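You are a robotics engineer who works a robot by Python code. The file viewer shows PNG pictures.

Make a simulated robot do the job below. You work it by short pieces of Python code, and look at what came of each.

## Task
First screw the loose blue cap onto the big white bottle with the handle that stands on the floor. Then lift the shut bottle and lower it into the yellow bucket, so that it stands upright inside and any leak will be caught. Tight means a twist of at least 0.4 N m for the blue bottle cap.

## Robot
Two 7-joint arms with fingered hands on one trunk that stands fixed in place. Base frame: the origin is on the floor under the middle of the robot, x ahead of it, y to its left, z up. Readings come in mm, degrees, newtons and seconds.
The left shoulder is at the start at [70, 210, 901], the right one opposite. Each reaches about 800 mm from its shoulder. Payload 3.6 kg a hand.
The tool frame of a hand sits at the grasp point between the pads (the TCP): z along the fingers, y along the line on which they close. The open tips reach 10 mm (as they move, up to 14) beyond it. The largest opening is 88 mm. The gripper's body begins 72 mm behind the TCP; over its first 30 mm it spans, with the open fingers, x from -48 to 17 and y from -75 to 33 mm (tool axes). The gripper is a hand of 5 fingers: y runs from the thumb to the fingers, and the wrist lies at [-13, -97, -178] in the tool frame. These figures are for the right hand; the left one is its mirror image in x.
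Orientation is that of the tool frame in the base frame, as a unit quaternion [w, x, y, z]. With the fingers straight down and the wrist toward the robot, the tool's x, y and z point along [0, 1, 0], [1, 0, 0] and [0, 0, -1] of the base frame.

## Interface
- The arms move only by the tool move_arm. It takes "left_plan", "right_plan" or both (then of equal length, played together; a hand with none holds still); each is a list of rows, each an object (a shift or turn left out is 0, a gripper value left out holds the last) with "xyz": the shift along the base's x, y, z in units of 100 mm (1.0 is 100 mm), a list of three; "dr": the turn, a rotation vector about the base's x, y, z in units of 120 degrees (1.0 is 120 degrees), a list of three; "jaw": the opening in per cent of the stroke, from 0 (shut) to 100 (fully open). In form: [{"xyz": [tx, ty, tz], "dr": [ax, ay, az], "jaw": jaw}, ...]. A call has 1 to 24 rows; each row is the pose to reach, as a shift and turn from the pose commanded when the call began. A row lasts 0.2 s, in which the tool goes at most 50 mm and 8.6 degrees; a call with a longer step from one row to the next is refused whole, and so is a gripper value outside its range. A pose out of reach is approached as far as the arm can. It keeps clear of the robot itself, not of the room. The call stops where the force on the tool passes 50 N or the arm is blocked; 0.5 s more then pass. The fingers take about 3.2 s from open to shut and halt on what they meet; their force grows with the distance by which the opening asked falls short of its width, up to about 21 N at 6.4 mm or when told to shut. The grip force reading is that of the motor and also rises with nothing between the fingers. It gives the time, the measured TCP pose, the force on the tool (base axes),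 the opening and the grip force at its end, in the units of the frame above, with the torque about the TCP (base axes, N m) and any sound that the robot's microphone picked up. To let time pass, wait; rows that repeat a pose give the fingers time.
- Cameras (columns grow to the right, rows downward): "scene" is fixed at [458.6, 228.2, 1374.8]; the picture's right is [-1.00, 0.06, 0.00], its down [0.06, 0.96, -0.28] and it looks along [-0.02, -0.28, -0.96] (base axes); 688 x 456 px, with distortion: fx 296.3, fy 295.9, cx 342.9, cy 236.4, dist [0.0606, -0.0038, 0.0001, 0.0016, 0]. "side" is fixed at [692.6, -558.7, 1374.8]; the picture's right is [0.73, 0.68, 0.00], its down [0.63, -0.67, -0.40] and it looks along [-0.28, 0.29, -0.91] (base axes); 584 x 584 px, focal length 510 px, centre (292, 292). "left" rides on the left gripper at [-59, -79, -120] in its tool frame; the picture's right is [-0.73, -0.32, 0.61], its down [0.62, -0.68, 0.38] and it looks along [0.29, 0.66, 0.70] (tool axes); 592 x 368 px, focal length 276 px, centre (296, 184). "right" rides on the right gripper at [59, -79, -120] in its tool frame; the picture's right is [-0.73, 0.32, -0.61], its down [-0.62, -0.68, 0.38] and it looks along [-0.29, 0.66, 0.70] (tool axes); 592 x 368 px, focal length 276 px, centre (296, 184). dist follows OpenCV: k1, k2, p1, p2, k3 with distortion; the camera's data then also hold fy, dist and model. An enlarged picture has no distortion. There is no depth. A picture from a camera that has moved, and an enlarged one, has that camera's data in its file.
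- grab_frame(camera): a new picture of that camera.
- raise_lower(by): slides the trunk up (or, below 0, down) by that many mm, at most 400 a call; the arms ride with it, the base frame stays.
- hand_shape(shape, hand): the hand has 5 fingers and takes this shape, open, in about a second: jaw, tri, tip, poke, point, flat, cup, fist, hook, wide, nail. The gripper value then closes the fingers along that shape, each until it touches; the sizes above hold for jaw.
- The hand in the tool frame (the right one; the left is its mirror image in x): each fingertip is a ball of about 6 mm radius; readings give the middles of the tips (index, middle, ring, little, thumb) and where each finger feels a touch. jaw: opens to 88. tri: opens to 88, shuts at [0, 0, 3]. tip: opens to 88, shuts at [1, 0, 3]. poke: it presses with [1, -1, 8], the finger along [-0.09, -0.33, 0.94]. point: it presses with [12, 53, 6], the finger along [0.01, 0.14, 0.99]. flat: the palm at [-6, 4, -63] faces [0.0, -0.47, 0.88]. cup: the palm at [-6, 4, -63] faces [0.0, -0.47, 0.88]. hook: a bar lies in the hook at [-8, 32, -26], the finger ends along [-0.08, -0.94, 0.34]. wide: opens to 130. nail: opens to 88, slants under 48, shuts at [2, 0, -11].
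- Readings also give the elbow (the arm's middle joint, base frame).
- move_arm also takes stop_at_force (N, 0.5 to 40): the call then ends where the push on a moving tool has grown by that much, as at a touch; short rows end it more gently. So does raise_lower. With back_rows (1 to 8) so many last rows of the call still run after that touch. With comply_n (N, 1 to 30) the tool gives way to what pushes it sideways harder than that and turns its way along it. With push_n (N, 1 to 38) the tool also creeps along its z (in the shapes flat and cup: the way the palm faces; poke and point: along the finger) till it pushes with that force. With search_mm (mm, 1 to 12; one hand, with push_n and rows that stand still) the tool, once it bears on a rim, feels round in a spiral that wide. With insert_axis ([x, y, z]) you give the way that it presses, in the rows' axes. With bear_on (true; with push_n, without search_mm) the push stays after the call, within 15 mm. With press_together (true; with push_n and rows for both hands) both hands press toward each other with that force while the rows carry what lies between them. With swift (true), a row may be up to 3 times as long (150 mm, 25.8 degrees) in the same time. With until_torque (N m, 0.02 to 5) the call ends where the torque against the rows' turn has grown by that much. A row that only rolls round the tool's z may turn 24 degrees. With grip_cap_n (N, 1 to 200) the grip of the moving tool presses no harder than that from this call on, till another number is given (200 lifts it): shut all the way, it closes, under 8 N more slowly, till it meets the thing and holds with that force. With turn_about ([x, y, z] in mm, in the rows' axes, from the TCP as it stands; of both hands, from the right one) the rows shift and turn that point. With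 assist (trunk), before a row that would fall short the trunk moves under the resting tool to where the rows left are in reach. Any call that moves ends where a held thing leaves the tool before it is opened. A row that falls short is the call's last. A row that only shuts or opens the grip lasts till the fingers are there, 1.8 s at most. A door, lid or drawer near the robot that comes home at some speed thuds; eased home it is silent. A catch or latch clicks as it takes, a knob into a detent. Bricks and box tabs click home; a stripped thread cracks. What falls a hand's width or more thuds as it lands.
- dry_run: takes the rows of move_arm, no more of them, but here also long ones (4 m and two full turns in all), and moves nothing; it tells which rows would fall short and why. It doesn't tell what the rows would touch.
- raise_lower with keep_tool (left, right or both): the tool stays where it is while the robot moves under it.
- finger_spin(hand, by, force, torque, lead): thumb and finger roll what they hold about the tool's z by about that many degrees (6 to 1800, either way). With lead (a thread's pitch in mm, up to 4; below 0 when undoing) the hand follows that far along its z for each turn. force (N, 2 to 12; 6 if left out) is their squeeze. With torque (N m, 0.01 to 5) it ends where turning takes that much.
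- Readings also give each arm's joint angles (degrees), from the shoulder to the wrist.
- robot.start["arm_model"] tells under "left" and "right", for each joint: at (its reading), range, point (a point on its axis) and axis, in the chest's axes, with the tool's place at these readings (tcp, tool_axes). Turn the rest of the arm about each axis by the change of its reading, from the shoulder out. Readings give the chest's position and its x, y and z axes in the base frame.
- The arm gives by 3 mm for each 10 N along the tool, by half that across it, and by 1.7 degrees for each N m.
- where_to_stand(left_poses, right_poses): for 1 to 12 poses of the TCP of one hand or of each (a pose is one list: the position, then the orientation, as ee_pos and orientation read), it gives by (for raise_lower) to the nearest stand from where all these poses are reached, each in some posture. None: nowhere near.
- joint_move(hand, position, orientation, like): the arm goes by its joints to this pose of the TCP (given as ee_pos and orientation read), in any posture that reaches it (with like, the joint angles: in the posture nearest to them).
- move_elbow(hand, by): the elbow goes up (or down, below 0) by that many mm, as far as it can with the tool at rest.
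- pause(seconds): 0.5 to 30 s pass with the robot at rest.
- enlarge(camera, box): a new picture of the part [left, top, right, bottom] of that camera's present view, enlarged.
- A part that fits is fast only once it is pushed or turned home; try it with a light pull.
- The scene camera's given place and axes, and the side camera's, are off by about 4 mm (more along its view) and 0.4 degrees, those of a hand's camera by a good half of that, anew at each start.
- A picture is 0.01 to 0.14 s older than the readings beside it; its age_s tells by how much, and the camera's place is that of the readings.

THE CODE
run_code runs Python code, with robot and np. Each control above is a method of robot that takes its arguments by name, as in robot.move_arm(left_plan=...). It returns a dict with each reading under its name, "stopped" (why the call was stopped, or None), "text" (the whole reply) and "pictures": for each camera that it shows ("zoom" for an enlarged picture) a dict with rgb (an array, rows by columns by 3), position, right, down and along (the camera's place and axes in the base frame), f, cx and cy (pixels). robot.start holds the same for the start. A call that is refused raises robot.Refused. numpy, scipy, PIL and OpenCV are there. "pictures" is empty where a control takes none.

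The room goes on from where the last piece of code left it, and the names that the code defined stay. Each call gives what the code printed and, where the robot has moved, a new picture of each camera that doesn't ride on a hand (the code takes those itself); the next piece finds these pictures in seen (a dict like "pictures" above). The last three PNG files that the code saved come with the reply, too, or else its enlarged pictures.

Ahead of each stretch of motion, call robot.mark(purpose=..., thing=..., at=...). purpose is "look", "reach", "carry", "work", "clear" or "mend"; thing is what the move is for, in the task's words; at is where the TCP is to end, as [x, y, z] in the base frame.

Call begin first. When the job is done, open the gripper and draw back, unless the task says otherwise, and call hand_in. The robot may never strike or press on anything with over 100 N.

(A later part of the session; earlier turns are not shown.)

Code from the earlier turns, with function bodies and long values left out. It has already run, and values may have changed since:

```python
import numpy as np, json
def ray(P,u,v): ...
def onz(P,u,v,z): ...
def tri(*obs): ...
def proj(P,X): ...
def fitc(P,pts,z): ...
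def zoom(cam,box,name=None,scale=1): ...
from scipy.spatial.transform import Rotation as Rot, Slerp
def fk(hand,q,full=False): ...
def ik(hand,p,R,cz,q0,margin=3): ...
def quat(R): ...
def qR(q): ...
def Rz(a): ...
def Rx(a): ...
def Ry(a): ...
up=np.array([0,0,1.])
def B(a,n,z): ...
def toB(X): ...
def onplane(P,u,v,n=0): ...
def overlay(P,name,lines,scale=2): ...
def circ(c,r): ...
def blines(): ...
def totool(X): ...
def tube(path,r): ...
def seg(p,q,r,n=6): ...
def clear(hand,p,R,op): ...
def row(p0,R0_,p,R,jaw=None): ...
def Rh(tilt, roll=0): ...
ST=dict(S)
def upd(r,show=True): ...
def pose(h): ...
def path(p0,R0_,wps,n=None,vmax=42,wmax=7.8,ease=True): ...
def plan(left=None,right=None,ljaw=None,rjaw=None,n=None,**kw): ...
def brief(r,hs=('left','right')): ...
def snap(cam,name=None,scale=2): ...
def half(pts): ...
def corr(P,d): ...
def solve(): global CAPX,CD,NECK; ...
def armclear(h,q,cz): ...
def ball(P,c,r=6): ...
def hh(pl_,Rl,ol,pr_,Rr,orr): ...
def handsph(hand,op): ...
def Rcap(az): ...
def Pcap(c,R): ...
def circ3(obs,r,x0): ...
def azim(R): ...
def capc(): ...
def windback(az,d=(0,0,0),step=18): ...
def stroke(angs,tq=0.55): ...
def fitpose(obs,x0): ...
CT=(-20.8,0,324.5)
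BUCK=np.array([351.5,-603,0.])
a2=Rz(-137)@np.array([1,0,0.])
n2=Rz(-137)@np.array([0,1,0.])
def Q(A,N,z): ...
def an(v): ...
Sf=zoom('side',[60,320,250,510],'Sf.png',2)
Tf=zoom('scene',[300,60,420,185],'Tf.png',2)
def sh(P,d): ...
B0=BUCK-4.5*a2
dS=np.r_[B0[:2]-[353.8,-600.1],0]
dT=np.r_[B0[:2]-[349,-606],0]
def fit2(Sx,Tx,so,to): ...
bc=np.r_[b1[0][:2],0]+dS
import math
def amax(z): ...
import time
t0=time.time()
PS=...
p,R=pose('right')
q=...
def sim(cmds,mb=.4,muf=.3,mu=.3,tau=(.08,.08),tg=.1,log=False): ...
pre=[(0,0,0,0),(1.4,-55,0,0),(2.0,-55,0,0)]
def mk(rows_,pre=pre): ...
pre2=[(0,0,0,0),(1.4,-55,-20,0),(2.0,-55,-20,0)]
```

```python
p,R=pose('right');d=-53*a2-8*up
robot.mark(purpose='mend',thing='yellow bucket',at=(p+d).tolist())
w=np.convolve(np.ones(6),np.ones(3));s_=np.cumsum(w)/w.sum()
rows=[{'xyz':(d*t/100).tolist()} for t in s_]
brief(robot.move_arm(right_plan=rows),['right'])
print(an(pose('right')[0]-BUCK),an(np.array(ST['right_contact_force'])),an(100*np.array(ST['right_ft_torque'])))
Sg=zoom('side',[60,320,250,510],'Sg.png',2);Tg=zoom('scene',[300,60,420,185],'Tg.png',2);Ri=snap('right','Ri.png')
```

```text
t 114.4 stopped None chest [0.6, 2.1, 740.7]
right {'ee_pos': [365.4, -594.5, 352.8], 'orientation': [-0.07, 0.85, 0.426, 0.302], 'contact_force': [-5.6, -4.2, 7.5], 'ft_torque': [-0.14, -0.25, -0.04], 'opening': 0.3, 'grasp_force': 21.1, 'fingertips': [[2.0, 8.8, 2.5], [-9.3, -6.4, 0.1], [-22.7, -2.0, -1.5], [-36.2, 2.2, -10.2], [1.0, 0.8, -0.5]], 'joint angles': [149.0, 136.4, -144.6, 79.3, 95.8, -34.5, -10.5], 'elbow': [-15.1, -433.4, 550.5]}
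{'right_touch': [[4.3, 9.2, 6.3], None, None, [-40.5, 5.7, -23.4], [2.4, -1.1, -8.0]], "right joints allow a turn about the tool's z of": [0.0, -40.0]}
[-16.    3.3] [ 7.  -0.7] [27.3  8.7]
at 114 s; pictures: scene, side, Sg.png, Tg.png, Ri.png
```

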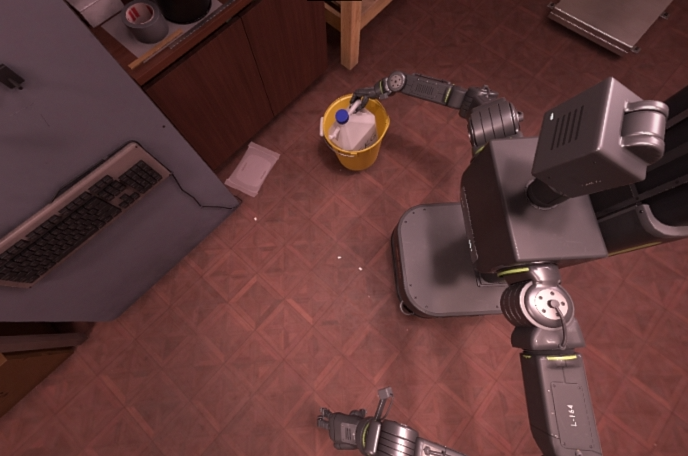

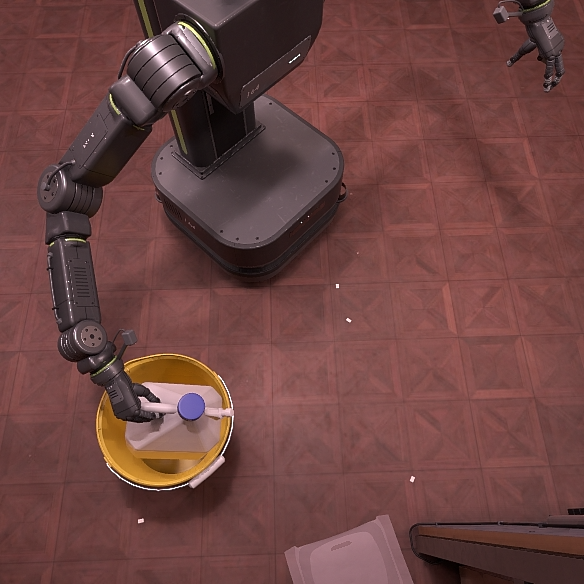

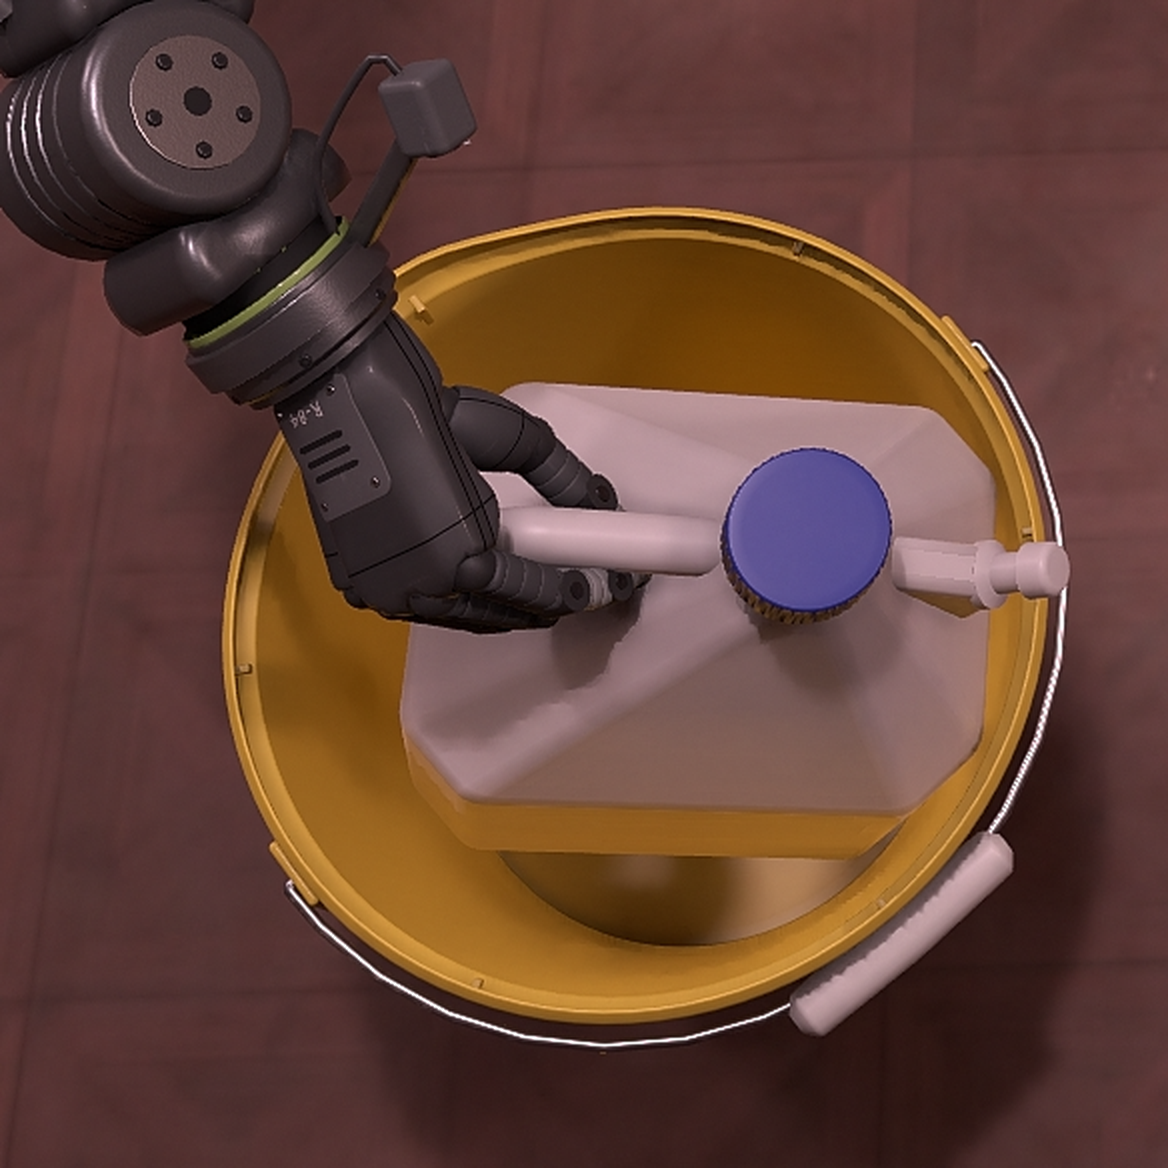

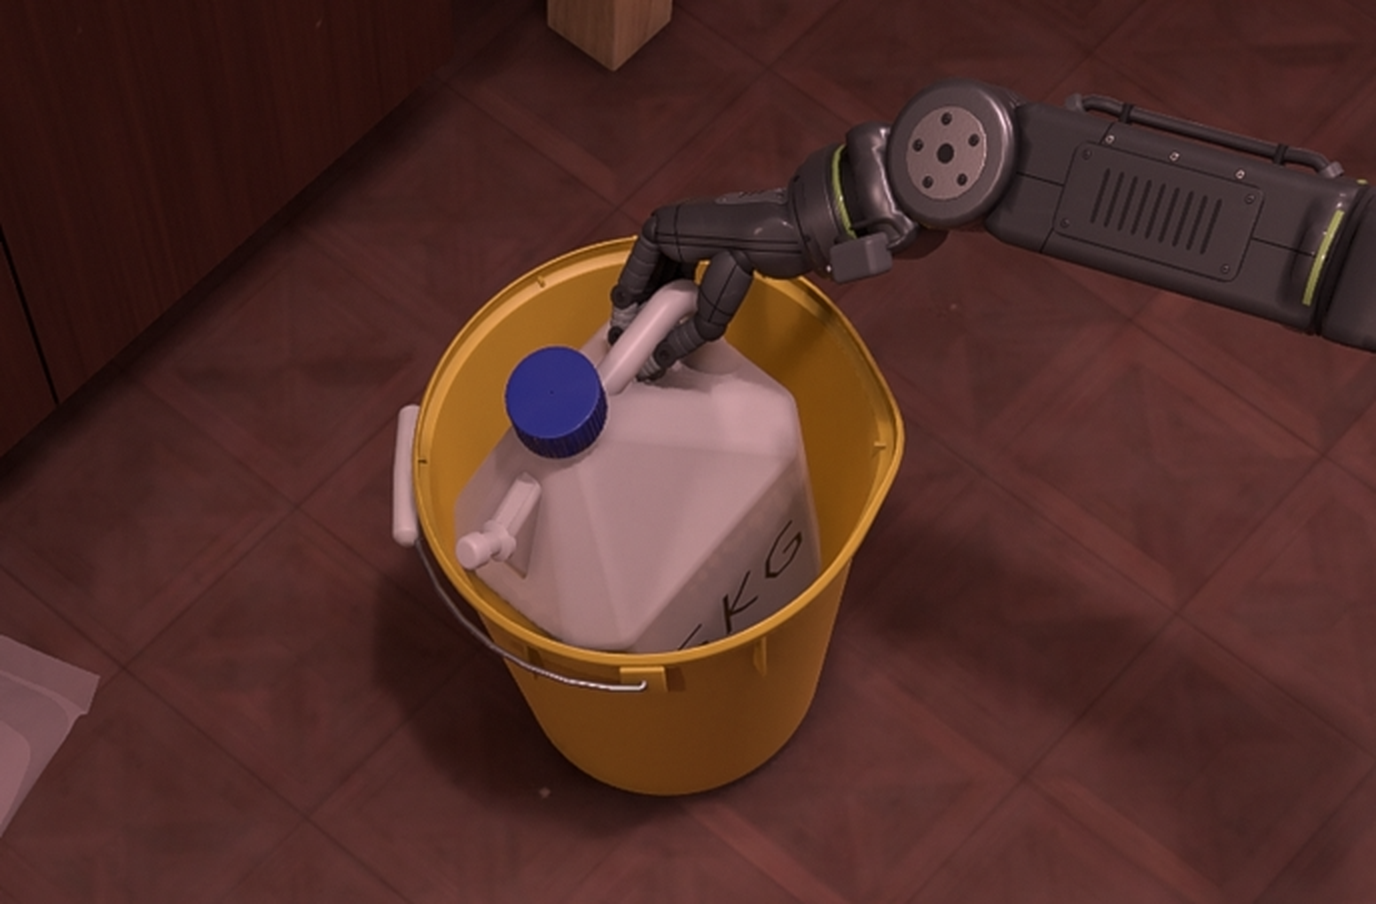

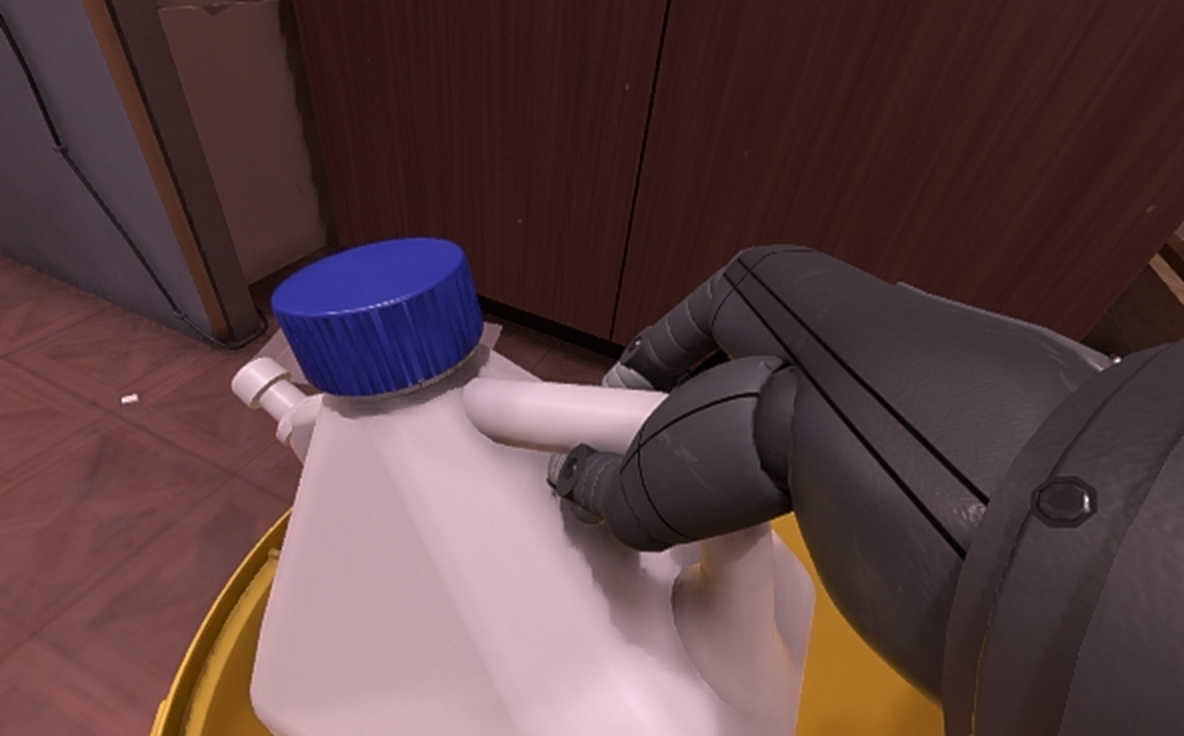

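```python
xg,Rg_=fit2(Sg,Tg,[((808,529),CT),((522,381),(74.5,-71,184)),((929,407),(-74.5,-71,184)),((905,813),(-74,71.5,181)),((470,799),(74,71.5,181)),((467,849),(71,70,1)),((847,858),(-71,70,1))],[((553,392),CT),((570,643),(-98,-47,182)),((629,643),(-74,-71,182)),((801,451),(74,-71,182))])
# bucket pose from its rim notches
def nt(Sx,Tx,prs):
    A=sh(corr(Sx,CD['side']),dS);Bq=sh(corr(Tx,CD['scene']),dT)
    return np.array([tri((A,a[0]/2,a[1]/2),(Bq,b[0]/2,b[1]/2))[0] for a,b in prs])
nF=nt(Sf,Tf,[((349,301),(923,447)),((382,962),(593,268)),((773,884),(473,427)),((887,330),(688,656))])
nG=nt(Sg,Tg,[((419,307),(879,446)),((478,984),(541,281)),((880,904),(422,461)),((974,343),(644,686))])
rot,rs=Rot.align_vectors(nG-nG.mean(0),nF-nF.mean(0));rv=np.degrees(rot.as_rotvec());print('bucket turn',an(rv),rv[2].round(1),rs)
bcg=rot.apply(bc-nF.mean(0))+nG.mean(0);print('bucket base',an(bcg-B0),bcg[2],'front edge',an(bcg+rot.apply(-104*a2)-B0),(bcg+rot.apply(-104*a2))[2])
for m in [(95,46,1),(95,-46,1),(-95,46,1),(-95,-46,1),(-98,47,182),(-98,-47,182)]:
    X=rot.inv().apply(xg[:3]+Rg_@np.array(m,float)-bcg);print(m,X[2].round(0),'r',np.linalg.norm(X[:2]).round(1),'wall',(100+.123*(X[2]-5)).round(1))
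pt=rot.inv().apply(pose('right')[0]-bcg);print('TCP in bucket',an(pt),pt[2],'TCP in bottle',Rg_.T@(pose('right')[0]-xg[:3]))
for k in (dict(mb=.4,muf=.3,mu=1.),dict(mb=.4,muf=.3,mu=.7),dict(mb=.2,muf=.6,mu=.7)):
    print(k,sim([(0,0,0,0),(1.4,-53,-8,0),(2.0,-53,-8,0)],tg=.15,**k))
```

```text
[ 3.370e+02 -6.203e+02  8.760e+01 -1.369e+02 -1.590e+01 -5.000e-01] [1.4 2.8 2.9 1.4 2.1 1.7 2.1 2.9 4.4 0.5 2.2]
bucket turn [-1.4 -7.3] 0.8 1.3066279751113818
bucket base [30.6  0.1] 13.91779137204685 front edge [-72.5  -1.6] 0.6922647673840547
(95, 46, 1) 89.0 r 109.9 wall 110.4
(95, -46, 1) 88.0 r 109.3 wall 110.2
(-95, 46, 1) 61.0 r 100.2 wall 106.9
(-95, -46, 1) 60.0 r 99.1 wall 106.7
(-98, 47, 182) 240.0 r 126.7 wall 128.9
(-98, -47, 182) 238.0 r 128.0 wall 128.7
TCP in bucket [ 1.4 -4.8] 341.4601108167291 TCP in bottle [ 35.81095196  -1.52967398 265.59301747]
{'mb': 0.4, 'muf': 0.3, 'mu': 1.0} [-6.7, 16.0, 69.2, 6.1]
{'mb': 0.4, 'muf': 0.3, 'mu': 0.7} [-7.1, 8.4, 68.8, 4.8]
{'mb': 0.2, 'muf': 0.6, 'mu': 0.7} [-6.7, 29.9, 70.4, 8.5]
at 114 s; pictures: none, as the robot has not moved
```

```python
p,R=pose('right')
def rr(dA,dz,rot_=0,dn=0): return {'xyz':((dA*a2+dz*up+dn*n2)/100).tolist(),'dr':(n2*rot_/120).tolist()}
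print(robot.dry_run(right_plan=[rr(46,-4,5),rr(70,-24,11),rr(86,-38,15)])['text'])
for cz in (740.7,640):
    q=np.array(ST['right_joint angles'])
    for dA,dz,ro in ((0,0,0),(44,-11,5),(68,-30,11),(84,-44,15)):
        q,e=ik('right',p+dA*a2+dz*up,Rot.from_rotvec(n2*np.radians(ro)).as_matrix()@R,cz,q,margin=1);print(cz,dA,q.round(0),round(e,1))
```

```text
every row is in reach
right fingertips at the last pose, as now bent (base frame): [[312.0, -654.0, 303.0], [296.0, -652.0, 294.0], [294.0, -663.0, 285.0], [288.0, -677.0, 281.0], [304.0, -650.0, 303.0]]
740.7 0 [ 149.  136. -144.   79.   96.  -35.  -11.] 0.0
740.7 44 [ 154.  140. -138.   67.  106.  -46.  -27.] 0.0
740.7 68 [ 162.  140. -135.   51.  112.  -55.  -40.] 0.0
740.7 84 [ 169.  136. -137.   33.  118.  -63.  -50.] 0.0
640 0 [ 138.  132. -131.   94.   88.  -41.    9.] 0.0
640 44 [ 143.  137. -127.   84.   99.  -48.   -7.] 0.0
640 68 [ 149.  139. -125.   73.  106.  -54.  -18.] 0.0
640 84 [ 153.  139. -124.   64.  110.  -59.  -25.] 0.0
at 114 s; pictures: scene, side
```

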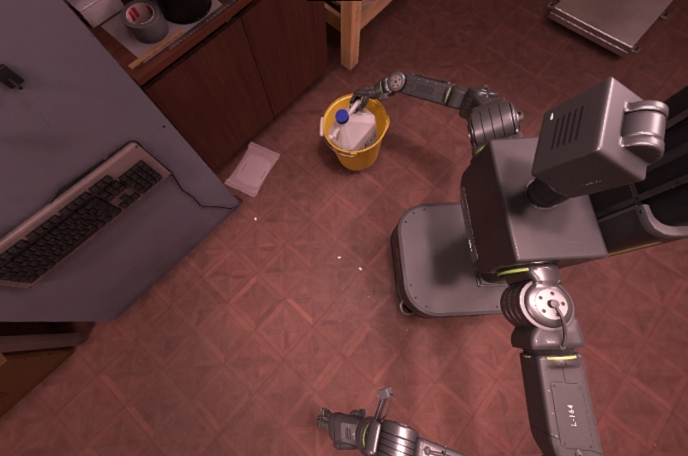

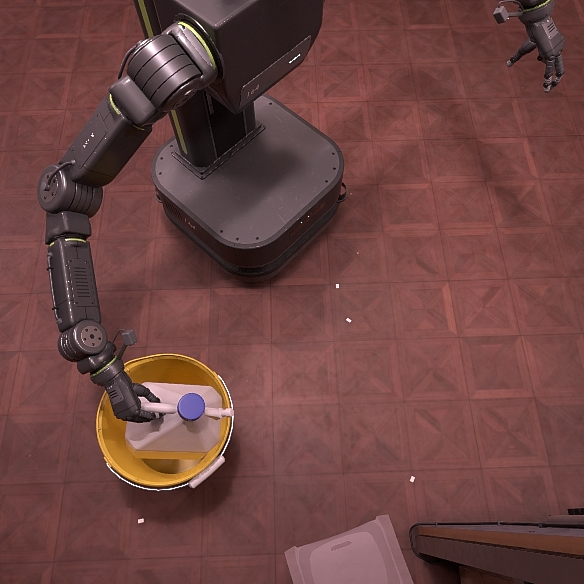

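```python
robot.mark(purpose='mend',thing='yellow bucket',at=(p+45*a2-10*up).tolist())
w=np.convolve(np.ones(6),np.ones(3));s_=np.cumsum(w)/w.sum()
brief(robot.move_arm(right_plan=[rr(47*t,-5*t*t,5*t,-3*t) for t in s_]),['right'])
def st(): print('A,N',an(pose('right')[0]-B0),'F',an(np.array(ST['right_contact_force'])),ST['right_contact_force'][2],'T',an(100*np.array(ST['right_ft_torque'])))
st()
Sh=zoom('side',[60,320,250,510],'Sh.png',2);Th=zoom('scene',[300,60,420,185],'Th.png',2);Rj=snap('right','Rj.png')
```

```text
t 116.8 stopped None chest [1.5, -1.4, 740.6]
right {'ee_pos': [329.7, -622.9, 343.5], 'orientation': [-0.085, 0.838, 0.419, 0.34], 'contact_force': [-3.3, -2.6, -7.1], 'ft_torque': [-0.04, -0.14, -0.1], 'opening': 0.2, 'grasp_force': 20.8, 'fingertips': [[3.7, 8.5, 2.8], [-9.3, -6.4, 0.1], [-22.7, -2.0, -1.5], [-36.5, 5.0, -8.6], [1.0, 0.8, -0.5]], 'joint angles': [152.8, 139.7, -137.4, 68.0, 106.1, -45.4, -26.6], 'elbow': [-8.0, -421.6, 534.9]}
{'right_touch': [[5.8, 8.7, 2.1], None, None, [-39.3, 6.2, -22.0], [1.7, -1.3, -7.3]], "right joints allow a turn about the tool's z of": [20.0, -30.0]}
A,N [34.  -0.3] F [ 4.2 -0.3] -7.1 T [12.5  7.5]
at 117 s; pictures: scene, side, Sh.png, Th.png, Rj.png
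```

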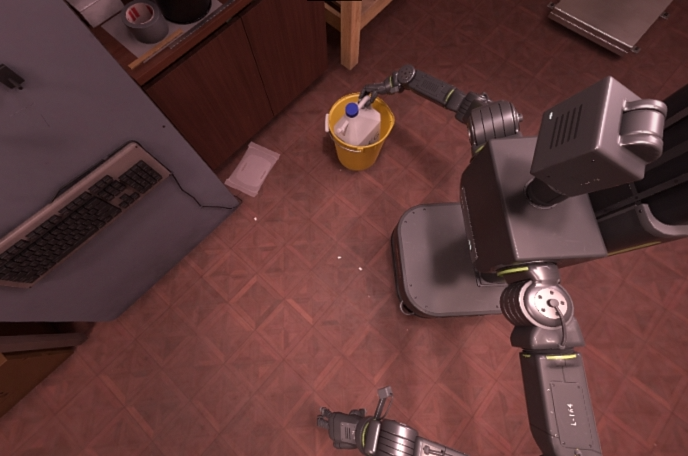

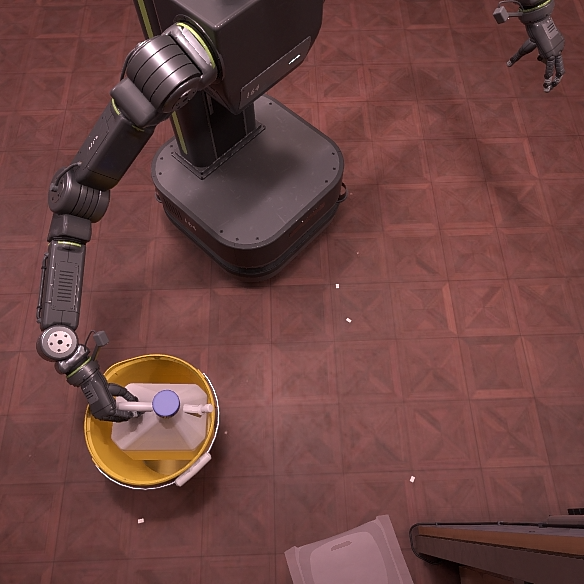

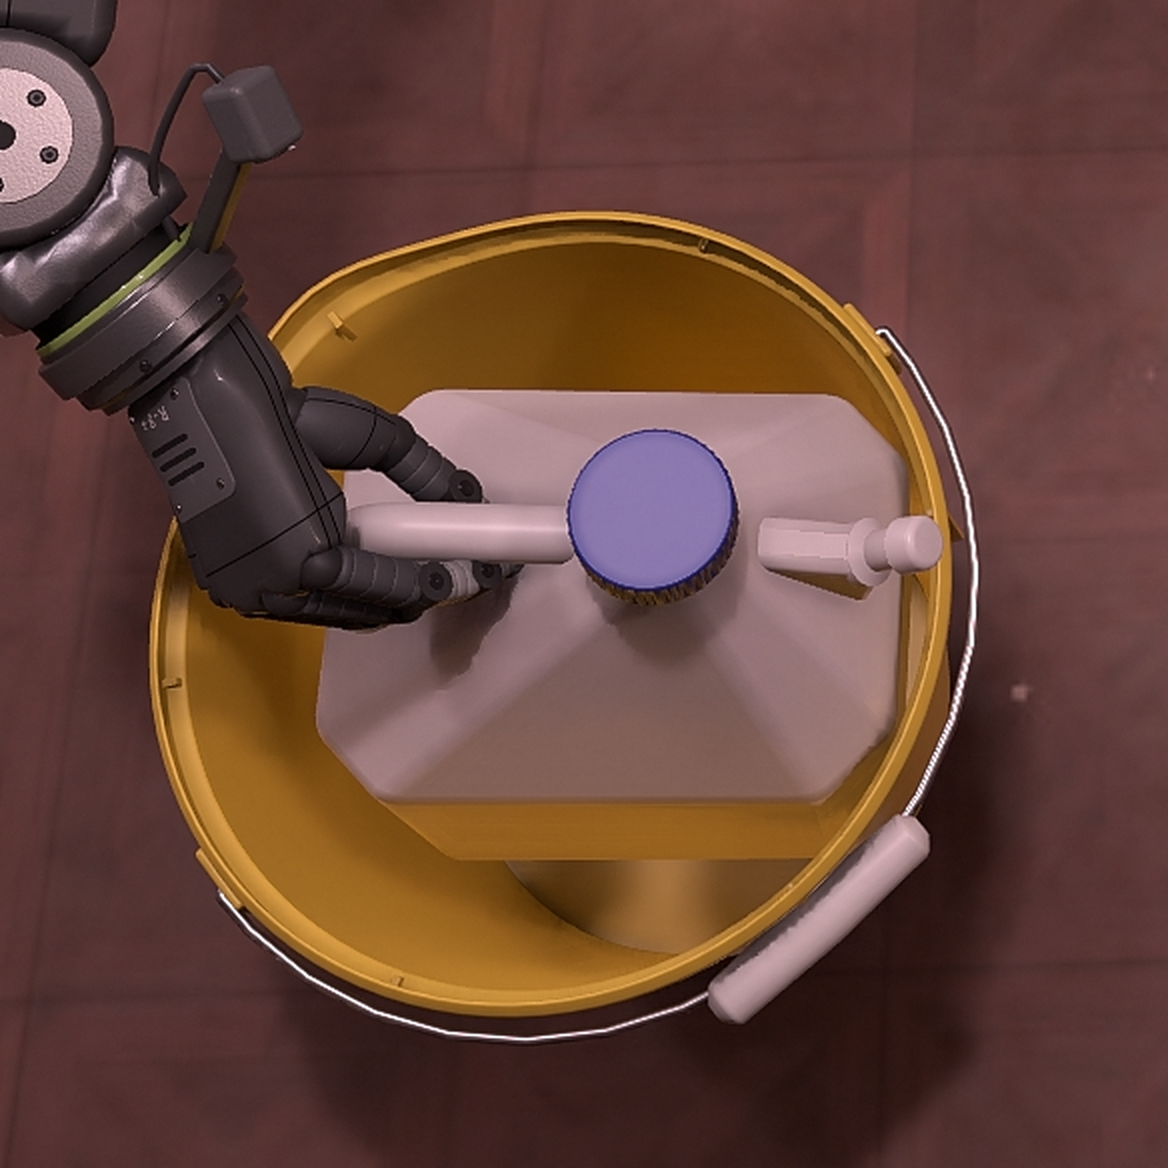

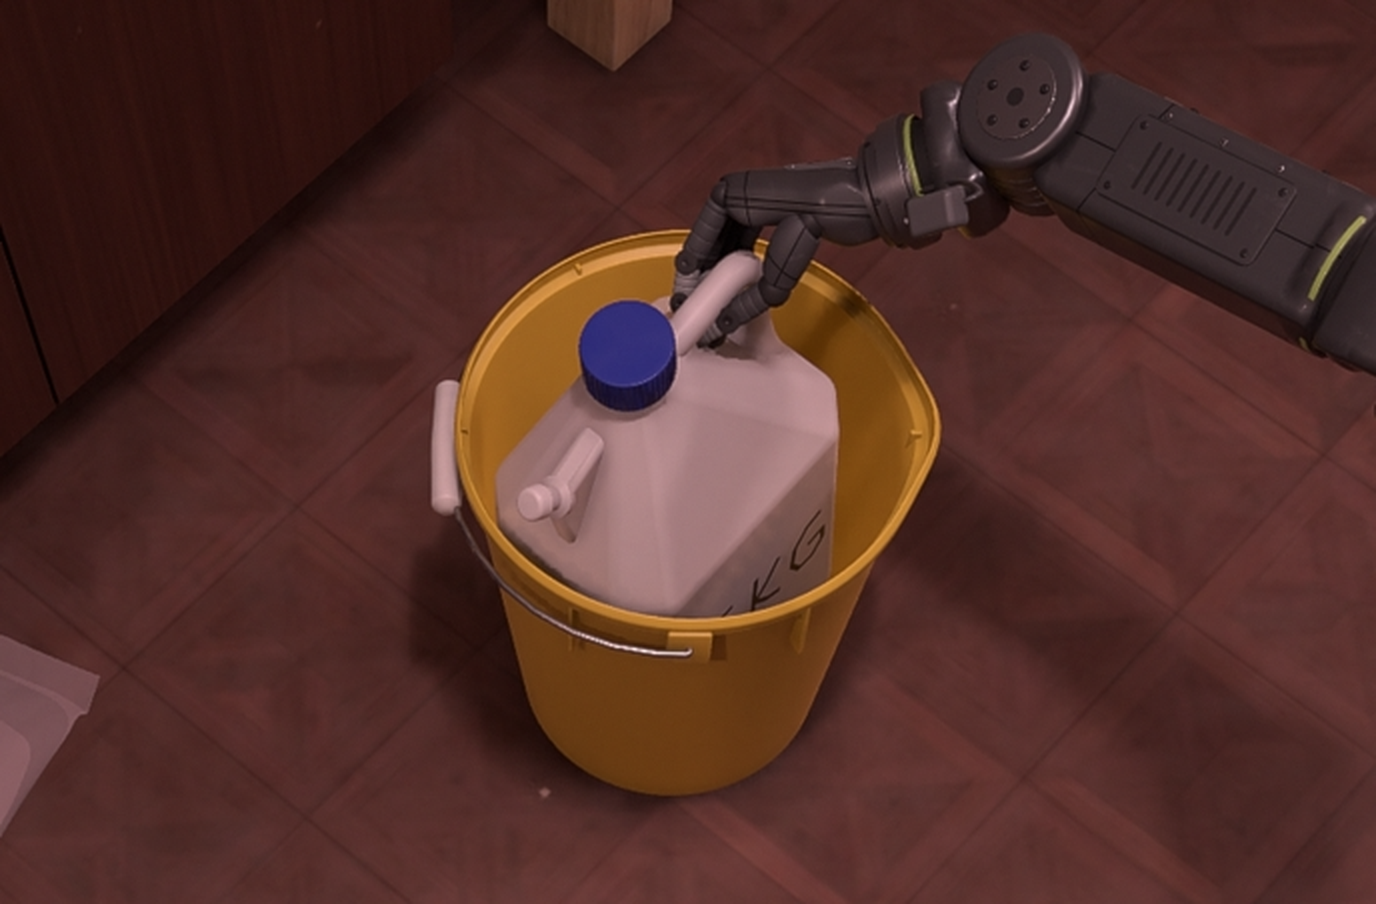

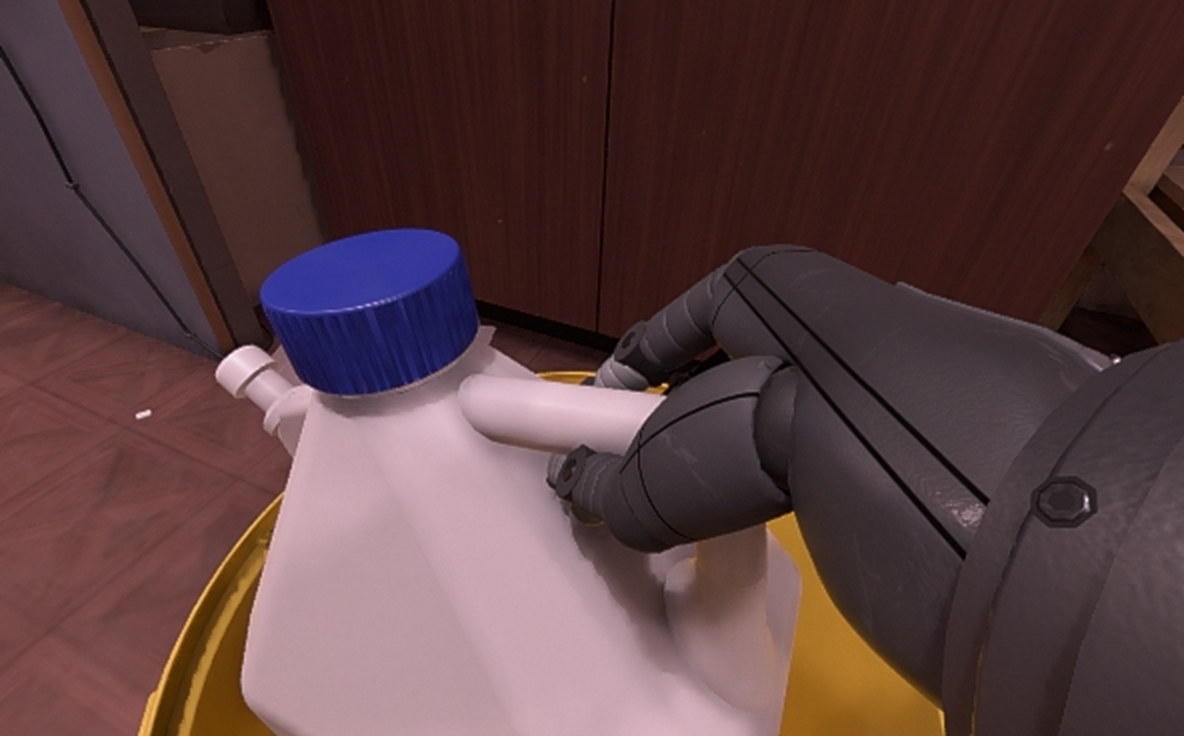

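```python
def report(xg,Rg_,nG):
    rot,rs=Rot.align_vectors(nG-nG.mean(0),nF-nF.mean(0));rv=np.degrees(rot.as_rotvec());print('bucket turn',an(rv),rv[2].round(1),round(rs,1))
    bcg=rot.apply(bc-nF.mean(0))+nG.mean(0);print('bucket base',an(bcg-B0),bcg[2].round(1))
    for m in [(95,46,1),(95,-46,1),(71,70,1),(71,-70,1),(-95,46,1),(-95,-46,1),(-71,70,1),(-71,-70,1),(-98,47,182),(-98,-47,182)]:
        X=rot.inv().apply(xg[:3]+Rg_@np.array(m,float)-bcg);print(m,X[2].round(0),'gap',(100+.123*(X[2]-5)-np.linalg.norm(X[:2])).round(1))
    pt=rot.inv().apply(pose('right')[0]-bcg);print('TCP in bucket',an(pt),pt[2].round(1),'TCP in bottle',(Rg_.T@(pose('right')[0]-xg[:3])).round(1))
xh,Rh2=fit2(Sh,Th,[((651,509),CT),((435,389),(74.5,-71,184)),((842,395),(-74.5,-71,184)),((820,800),(-74,71.5,181)),((381,801),(74,71.5,181)),((454,858),(71,70,1))],[((627,343),CT),((615,614),(-98,-47,182)),((676,612),(-74,-71,182)),((838,436),(74,-71,182))])
report(xh,Rh2,nt(Sh,Th,[((340,324),(915,435)),((399,983),(577,268)),((791,888),(465,431)),((880,330),(690,652))]))
```

```text
[ 3.285e+02 -6.285e+02  7.310e+01 -1.359e+02 -8.800e+00  5.000e-01] [0.9 3.7 1.6 1.  0.8 0.6 1.8 3.1 2.2 0.9]
bucket turn [-0.1  0.1] 2.4 0.4
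bucket base [32.2  3. ] 0.9
(95, 46, 1) 88.0 gap 0.3
(95, -46, 1) 87.0 gap -0.2
(71, 70, 1) 85.0 gap 6.5
(71, -70, 1) 83.0 gap 5.8
(-95, 46, 1) 59.0 gap 7.7
(-95, -46, 1) 58.0 gap 7.4
(-71, 70, 1) 63.0 gap 12.4
(-71, -70, 1) 62.0 gap 12.0
(-98, 47, 182) 237.0 gap 1.8
(-98, -47, 182) 236.0 gap 0.2
TCP in bucket [ 1.2 -4.1] 342.6 TCP in bottle [ 36.7  -1.1 268. ]
at 117 s; pictures: none, as the robot has not moved
```

```python
_amax=amax
def amax(z): return _amax(z)-(0.0042 if z>.2 else 0)
PS=[dict(mb=.37,muf=.25,mu=.7,tau=(.06,.06),tg=.25),dict(mb=.37,muf=.25,mu=.7,tau=(.11,.11),tg=.25),dict(mb=.37,muf=.35,mu=1.,tau=(.2,.03),tg=.2),dict(mb=.37,muf=.3,mu=1.,tau=(.1,.1),tg=.25)]
pre=[(0,0,0,0),(.8,-5,-7,0),(1.3,-5,-7,0)]
print([sim(pre,**k) for k in PS])
for rows_ in ([(25,15,6),(42,30,11)],[(35,15,8),(45,32,11)],[(42,20,8),(48,33,12)],[(40,28,8),(46,34,12)],[(30,25,8),(42,34,12)],[(45,10,8),(52,33,12)],[(10,4,3),(20,12,6),(30,20,9),(38,28,12),(44,34,14)]):
    print(rows_,[sim(mk(rows_),**k)[:3] for k in PS])
pre3=pre+[(1.7,-3,4,0),(2.2,-3,4,0)]
for rows_ in ([(25,22,6),(42,43,11)],[(35,30,8),(45,44,12)],[(42,25,8),(48,44,12)],[(30,38,8),(42,44,12)]):
    print('lift first',rows_,[sim(mk(rows_,pre3),**k)[:3] for k in PS])
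```

```text
[[-7.5, 31.2, 69.6, 0.7], [-7.5, 31.3, 69.9, 0.6], [-7.5, 31.5, 70.0, 0.6], [-7.5, 31.4, 69.8, 0.7]]
[(25, 15, 6), (42, 30, 11)] [[-5.4, 14.9, 46.8], [-5.4, 12.7, 47.0], [-5.4, 21.3, 48.0], [-5.4, 12.1, 46.7]]
[(35, 15, 8), (45, 32, 11)] [[-5.4, 15.5, 45.3], [-5.4, 15.3, 45.7], [-5.4, 19.5, 46.3], [-5.0, 13.1, 45.7]]
[(42, 20, 8), (48, 33, 12)] [[-5.3, 18.4, 44.7], [-5.3, 17.6, 45.0], [-5.4, 20.7, 45.4], [-4.8, 15.2, 45.1]]
[(40, 28, 8), (46, 34, 12)] [[-3.9, 8.9, 44.6], [-5.2, 14.8, 44.2], [-5.4, 19.3, 44.7], [-4.9, 13.4, 44.3]]
[(30, 25, 8), (42, 34, 12)] [[-2.8, -0.2, 45.1], [-4.2, 6.4, 44.7], [-5.3, 18.2, 45.1], [-4.9, 9.5, 44.3]]
[(45, 10, 8), (52, 33, 12)] [[-5.3, 22.5, 44.8], [-5.3, 21.8, 45.1], [-5.3, 21.6, 45.5], [-5.3, 21.5, 45.0]]
[(10, 4, 3), (20, 12, 6), (30, 20, 9), (38, 28, 12), (44, 34, 14)] [[-5.1, 12.4, 44.0], [-5.0, 11.9, 44.3], [-5.4, 15.7, 44.4], [-4.9, 11.5, 44.3]]
lift first [(25, 22, 6), (42, 43, 11)] [[-1.8, 47.4, 42.3], [-3.0, 52.7, 42.3], [-0.2, 39.7, 44.1], [-1.1, 44.1, 43.1]]
lift first [(35, 30, 8), (45, 44, 12)] [[-1.4, 48.6, 41.8], [-2.6, 54.1, 41.7], [0.2, 41.2, 43.5], [-0.8, 46.0, 42.5]]
lift first [(42, 25, 8), (48, 44, 12)] [[-4.0, 63.1, 40.7], [-5.0, 67.7, 40.7], [-1.2, 50.6, 43.0], [-2.6, 57.2, 41.9]]
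lift first [(30, 38, 8), (42, 44, 12)] [[-0.3, 40.9, 42.1], [-1.3, 44.9, 42.1], [0.3, 37.4, 43.3], [-0.2, 40.3, 42.6]]
at 117 s; pictures: none, as the robot has not moved
```

```python
for rows_ in ([(25,15,6),(42,30,11)],[(30,20,8),(42,30,11)],[(30,25,8),(42,33,12)],[(22,22,7),(40,33,12)],[(15,14,5),(32,28,10),(42,33,13)],[(10,6,3),(20,14,6),(30,22,9),(38,28,12),(42,33,14)],[(6,5,2),(12,10,4),(18,15,6),(24,20,8),(30,25,10),(36,29,12),(41,33,14)],[(8,-4,4),(28,20,10),(42,33,13)]):
    print(rows_,[sim(mk(rows_,pre),**k)[:3] for k in PS])
print('just down',[sim(mk([(0,3*i,0) for i in range(1,11)],pre),**k)[:3] for k in PS])
```

```text
[(25, 15, 6), (42, 30, 11)] [[-1.8, 45.5, 43.6], [-2.7, 49.1, 43.6], [-0.3, 38.0, 45.1], [-1.1, 42.1, 44.3]]
[(30, 20, 8), (42, 30, 11)] [[-1.6, 44.4, 43.6], [-2.5, 48.2, 43.6], [-0.3, 38.1, 45.0], [-1.1, 42.0, 44.2]]
[(30, 25, 8), (42, 33, 12)] [[-0.6, 40.2, 42.0], [-1.1, 42.4, 42.1], [0.1, 36.6, 43.1], [-0.4, 39.3, 42.4]]
[(22, 22, 7), (40, 33, 12)] [[-1.1, 40.4, 41.7], [-1.3, 40.9, 42.1], [-0.3, 36.1, 43.0], [-0.7, 38.5, 42.3]]
[(15, 14, 5), (32, 28, 10), (42, 33, 13)] [[-1.2, 42.6, 41.6], [-1.6, 44.3, 41.7], [0.0, 36.9, 42.8], [-0.6, 40.0, 42.2]]
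[(10, 6, 3), (20, 14, 6), (30, 22, 9), (38, 28, 12), (42, 33, 14)] [[-4.3, 56.3, 40.2], [-4.1, 55.7, 40.5], [-0.5, 39.7, 42.4], [-2.9, 50.5, 41.1]]
[(6, 5, 2), (12, 10, 4), (18, 15, 6), (24, 20, 8), (30, 25, 10), (36, 29, 12), (41, 33, 14)] [[-3.7, 53.0, 40.4], [-3.7, 52.7, 40.6], [-0.8, 39.7, 42.1], [-3.7, 52.8, 40.6]]
[(8, -4, 4), (28, 20, 10), (42, 33, 13)] [[-1.7, 44.9, 41.6], [-2.3, 47.6, 41.8], [-0.0, 37.0, 43.2], [-0.9, 41.3, 42.4]]
just down [[-5.2, 19.9, 42.0], [-5.3, 20.1, 42.2], [-5.3, 20.1, 42.3], [-5.2, 19.9, 42.2]]
at 117 s; pictures: none, as the robot has not moved
```

```python
p,R=pose('right');rows=[rr(24,-21,6.5,1),rr(39,-31,11,2)]
d=robot.dry_run(right_plan=rows);print(d['text'])
if d['text'].startswith('every row'):
    robot.mark(purpose='carry',thing='big white bottle',at=(p+39*a2-30*up).tolist())
    brief(robot.move_arm(right_plan=rows),['right']);st()
    Si=zoom('side',[60,320,250,510],'Si.png',2);Ti=zoom('scene',[300,60,420,185],'Ti.png',2);Rk=snap('right','Rk.png')
```

```text
every row is in reach
right fingertips at the last pose, as now bent (base frame): [[311.0, -652.0, 307.0], [296.0, -651.0, 296.0], [294.0, -662.0, 286.0], [289.0, -677.0, 282.0], [303.0, -650.0, 305.0]]
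t 118.9 stopped None chest [-1.0, 5.0, 743.0]
right {'ee_pos': [310.0, -653.8, 330.4], 'orientation': [-0.098, 0.801, 0.407, 0.428], 'contact_force': [13.3, 10.1, 43.0], 'ft_torque': [-0.56, -0.08, 0.02], 'opening': 0.0, 'grasp_force': 20.9, 'fingertips': [[5.6, 8.2, 1.9], [-9.0, -6.8, -1.3], [-22.1, -4.2, -2.7], [-32.2, 6.3, -8.8], [2.8, 5.0, -1.9]], 'joint angles': [169.0, 134.8, -137.1, 33.2, 120.1, -63.8, -50.0], 'elbow': [53.9, -442.3, 539.0]}
{'right_touch': [[3.3, 7.5, 6.2], [-10.6, -6.7, 3.1], [-25.8, -3.8, -3.0], [-31.7, 5.5, -10.5], [0.0, -5.7, -27.0]], "right joints allow a turn about the tool's z of": [90.0, 0.0]}
A,N [69.5  8.8] F [-16.6   1.7] 43.0 T [ 46.4 -32.3]
at 119 s; pictures: scene, side, Si.png, Ti.png, Rk.png
```

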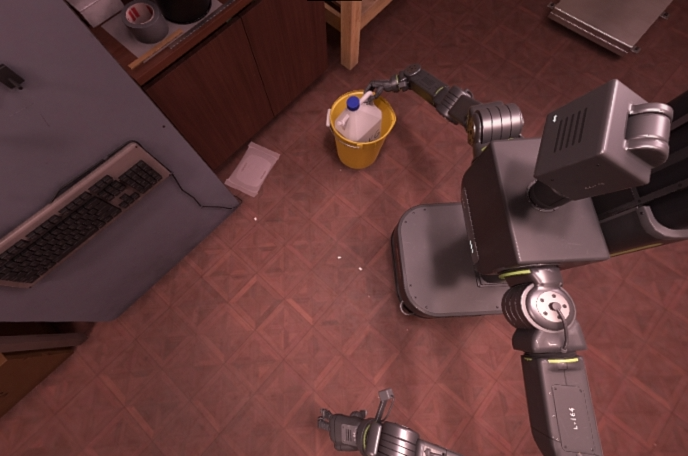

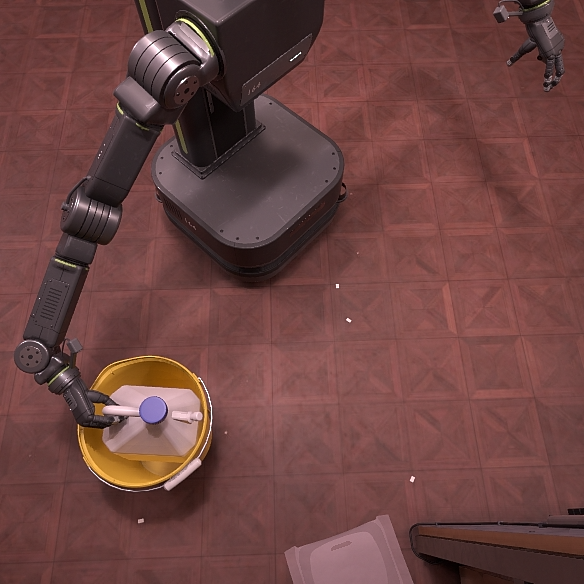

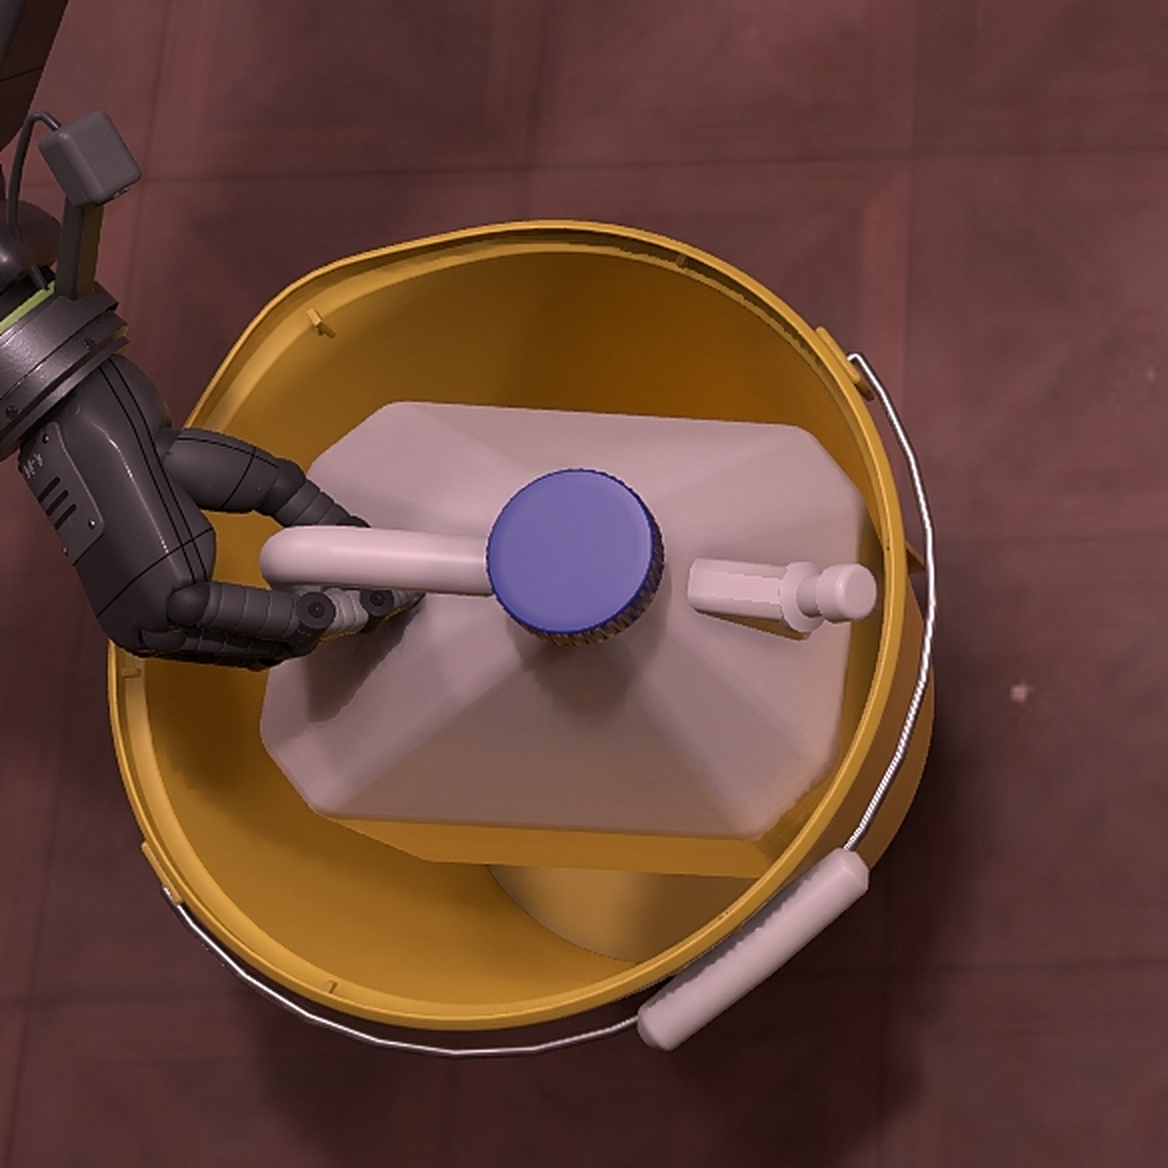

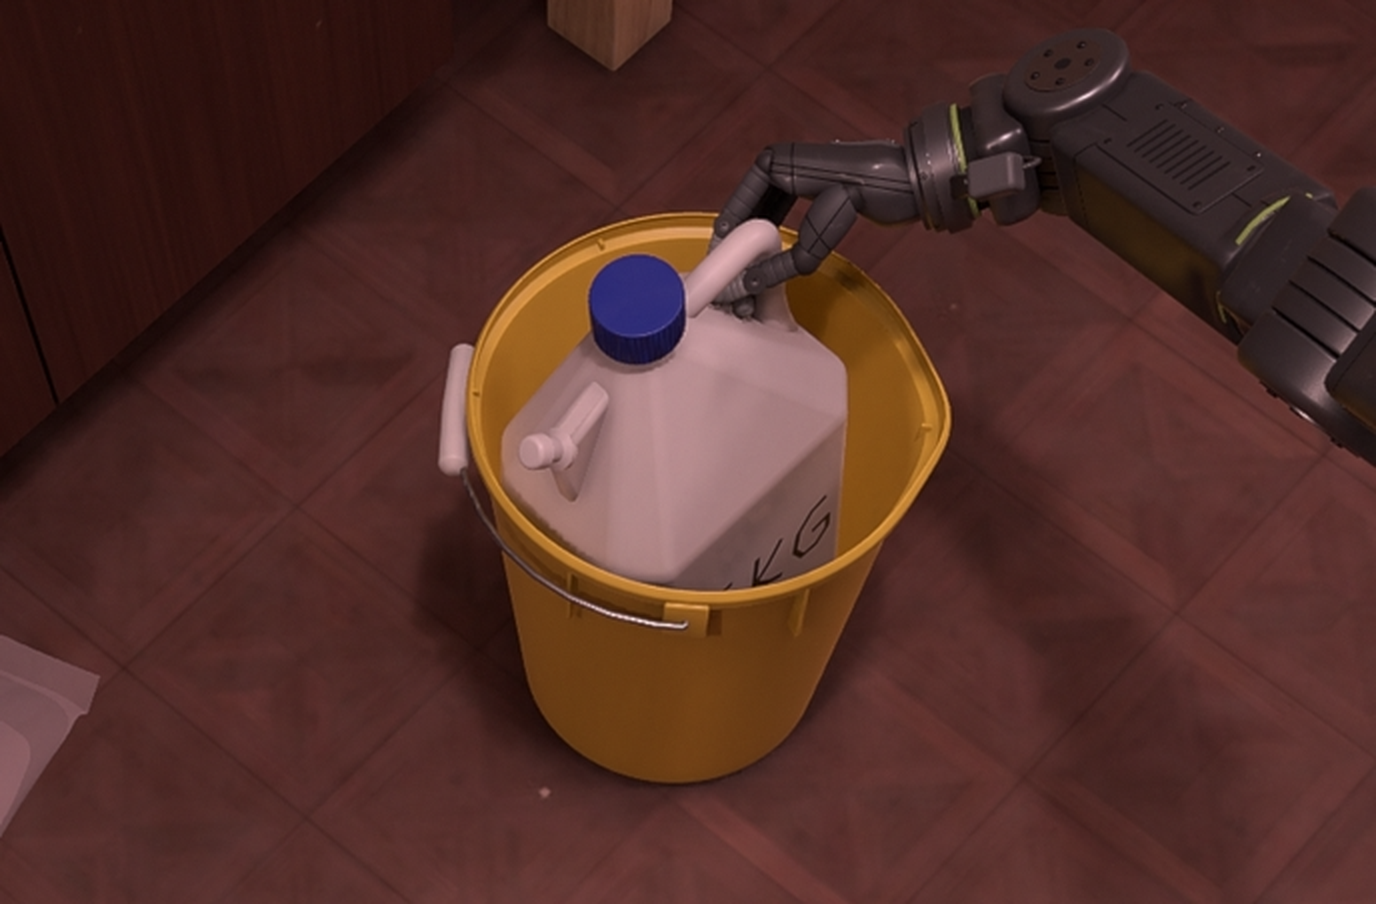

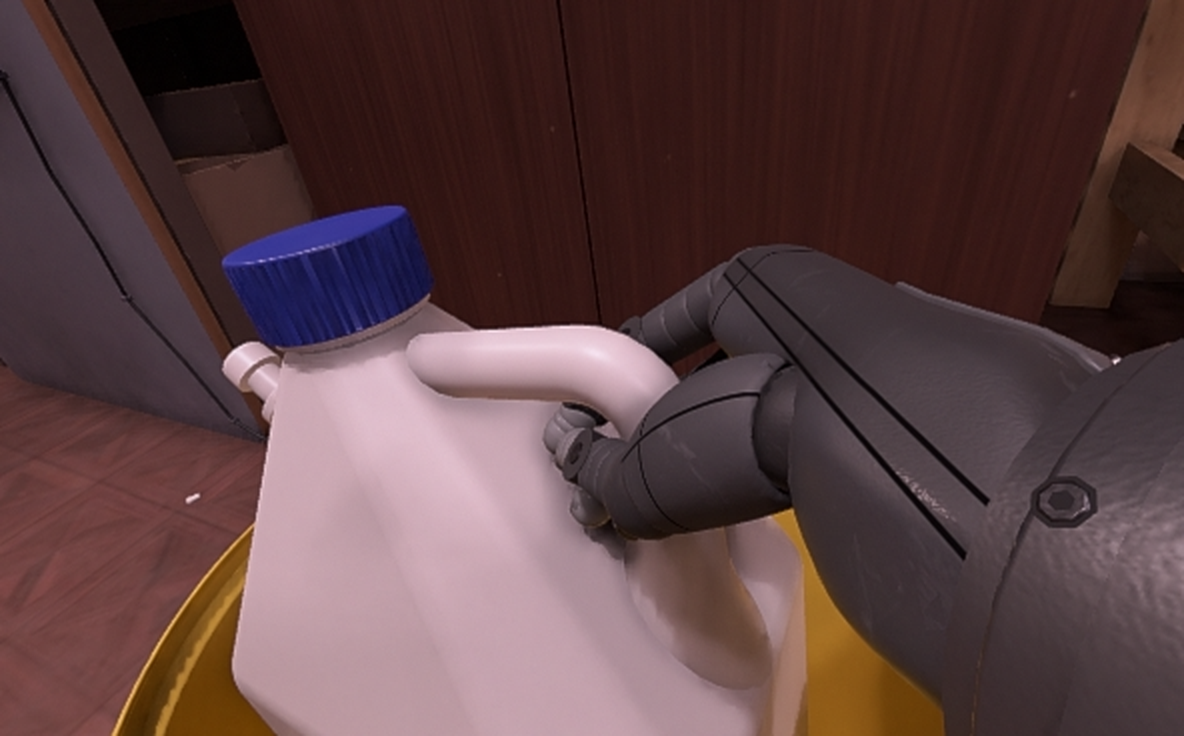

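```python
xi,Ri2=fit2(Si,Ti,[((572,551),CT),((393,401),(74.5,-71,184)),((800,426),(-74.5,-71,184)),((752,838),(-74,71.5,181)),((322,815),(74,71.5,181)),((428,860),(71,70,1))],[((637,295),CT),((614,574),(-98,-47,182)),((671,576),(-74,-71,182)),((846,413),(74,-71,182))])
report(xi,Ri2,nt(Si,Ti,[((320,321),(925,429)),((332,988),(602,243)),((725,915),(476,394)),((852,355),(686,625))]))
```

```text
[ 326.3 -636.7   77.  -138.9   -6.    -0.7] [1.4 2.8 2.2 1.8 1.9 0.8 2.8 3.7 1.4 0.3]
bucket turn [-0.   2.4] -1.2 1.3
bucket base [36.3  7.8] 4.0
(95, 46, 1) 88.0 gap -0.2
(95, -46, 1) 89.0 gap -0.0
(71, 70, 1) 84.0 gap 5.9
(71, -70, 1) 86.0 gap 6.2
(-95, 46, 1) 60.0 gap 7.9
(-95, -46, 1) 61.0 gap 7.8
(-71, 70, 1) 63.0 gap 12.5
(-71, -70, 1) 65.0 gap 12.4
(-98, 47, 182) 238.0 gap 1.8
(-98, -47, 182) 239.0 gap 3.2
TCP in bucket [19.3  1.5] 327.5 TCP in bottle [ 50.   -0.9 249.6]
at 119 s; pictures: none, as the robot has not moved
```

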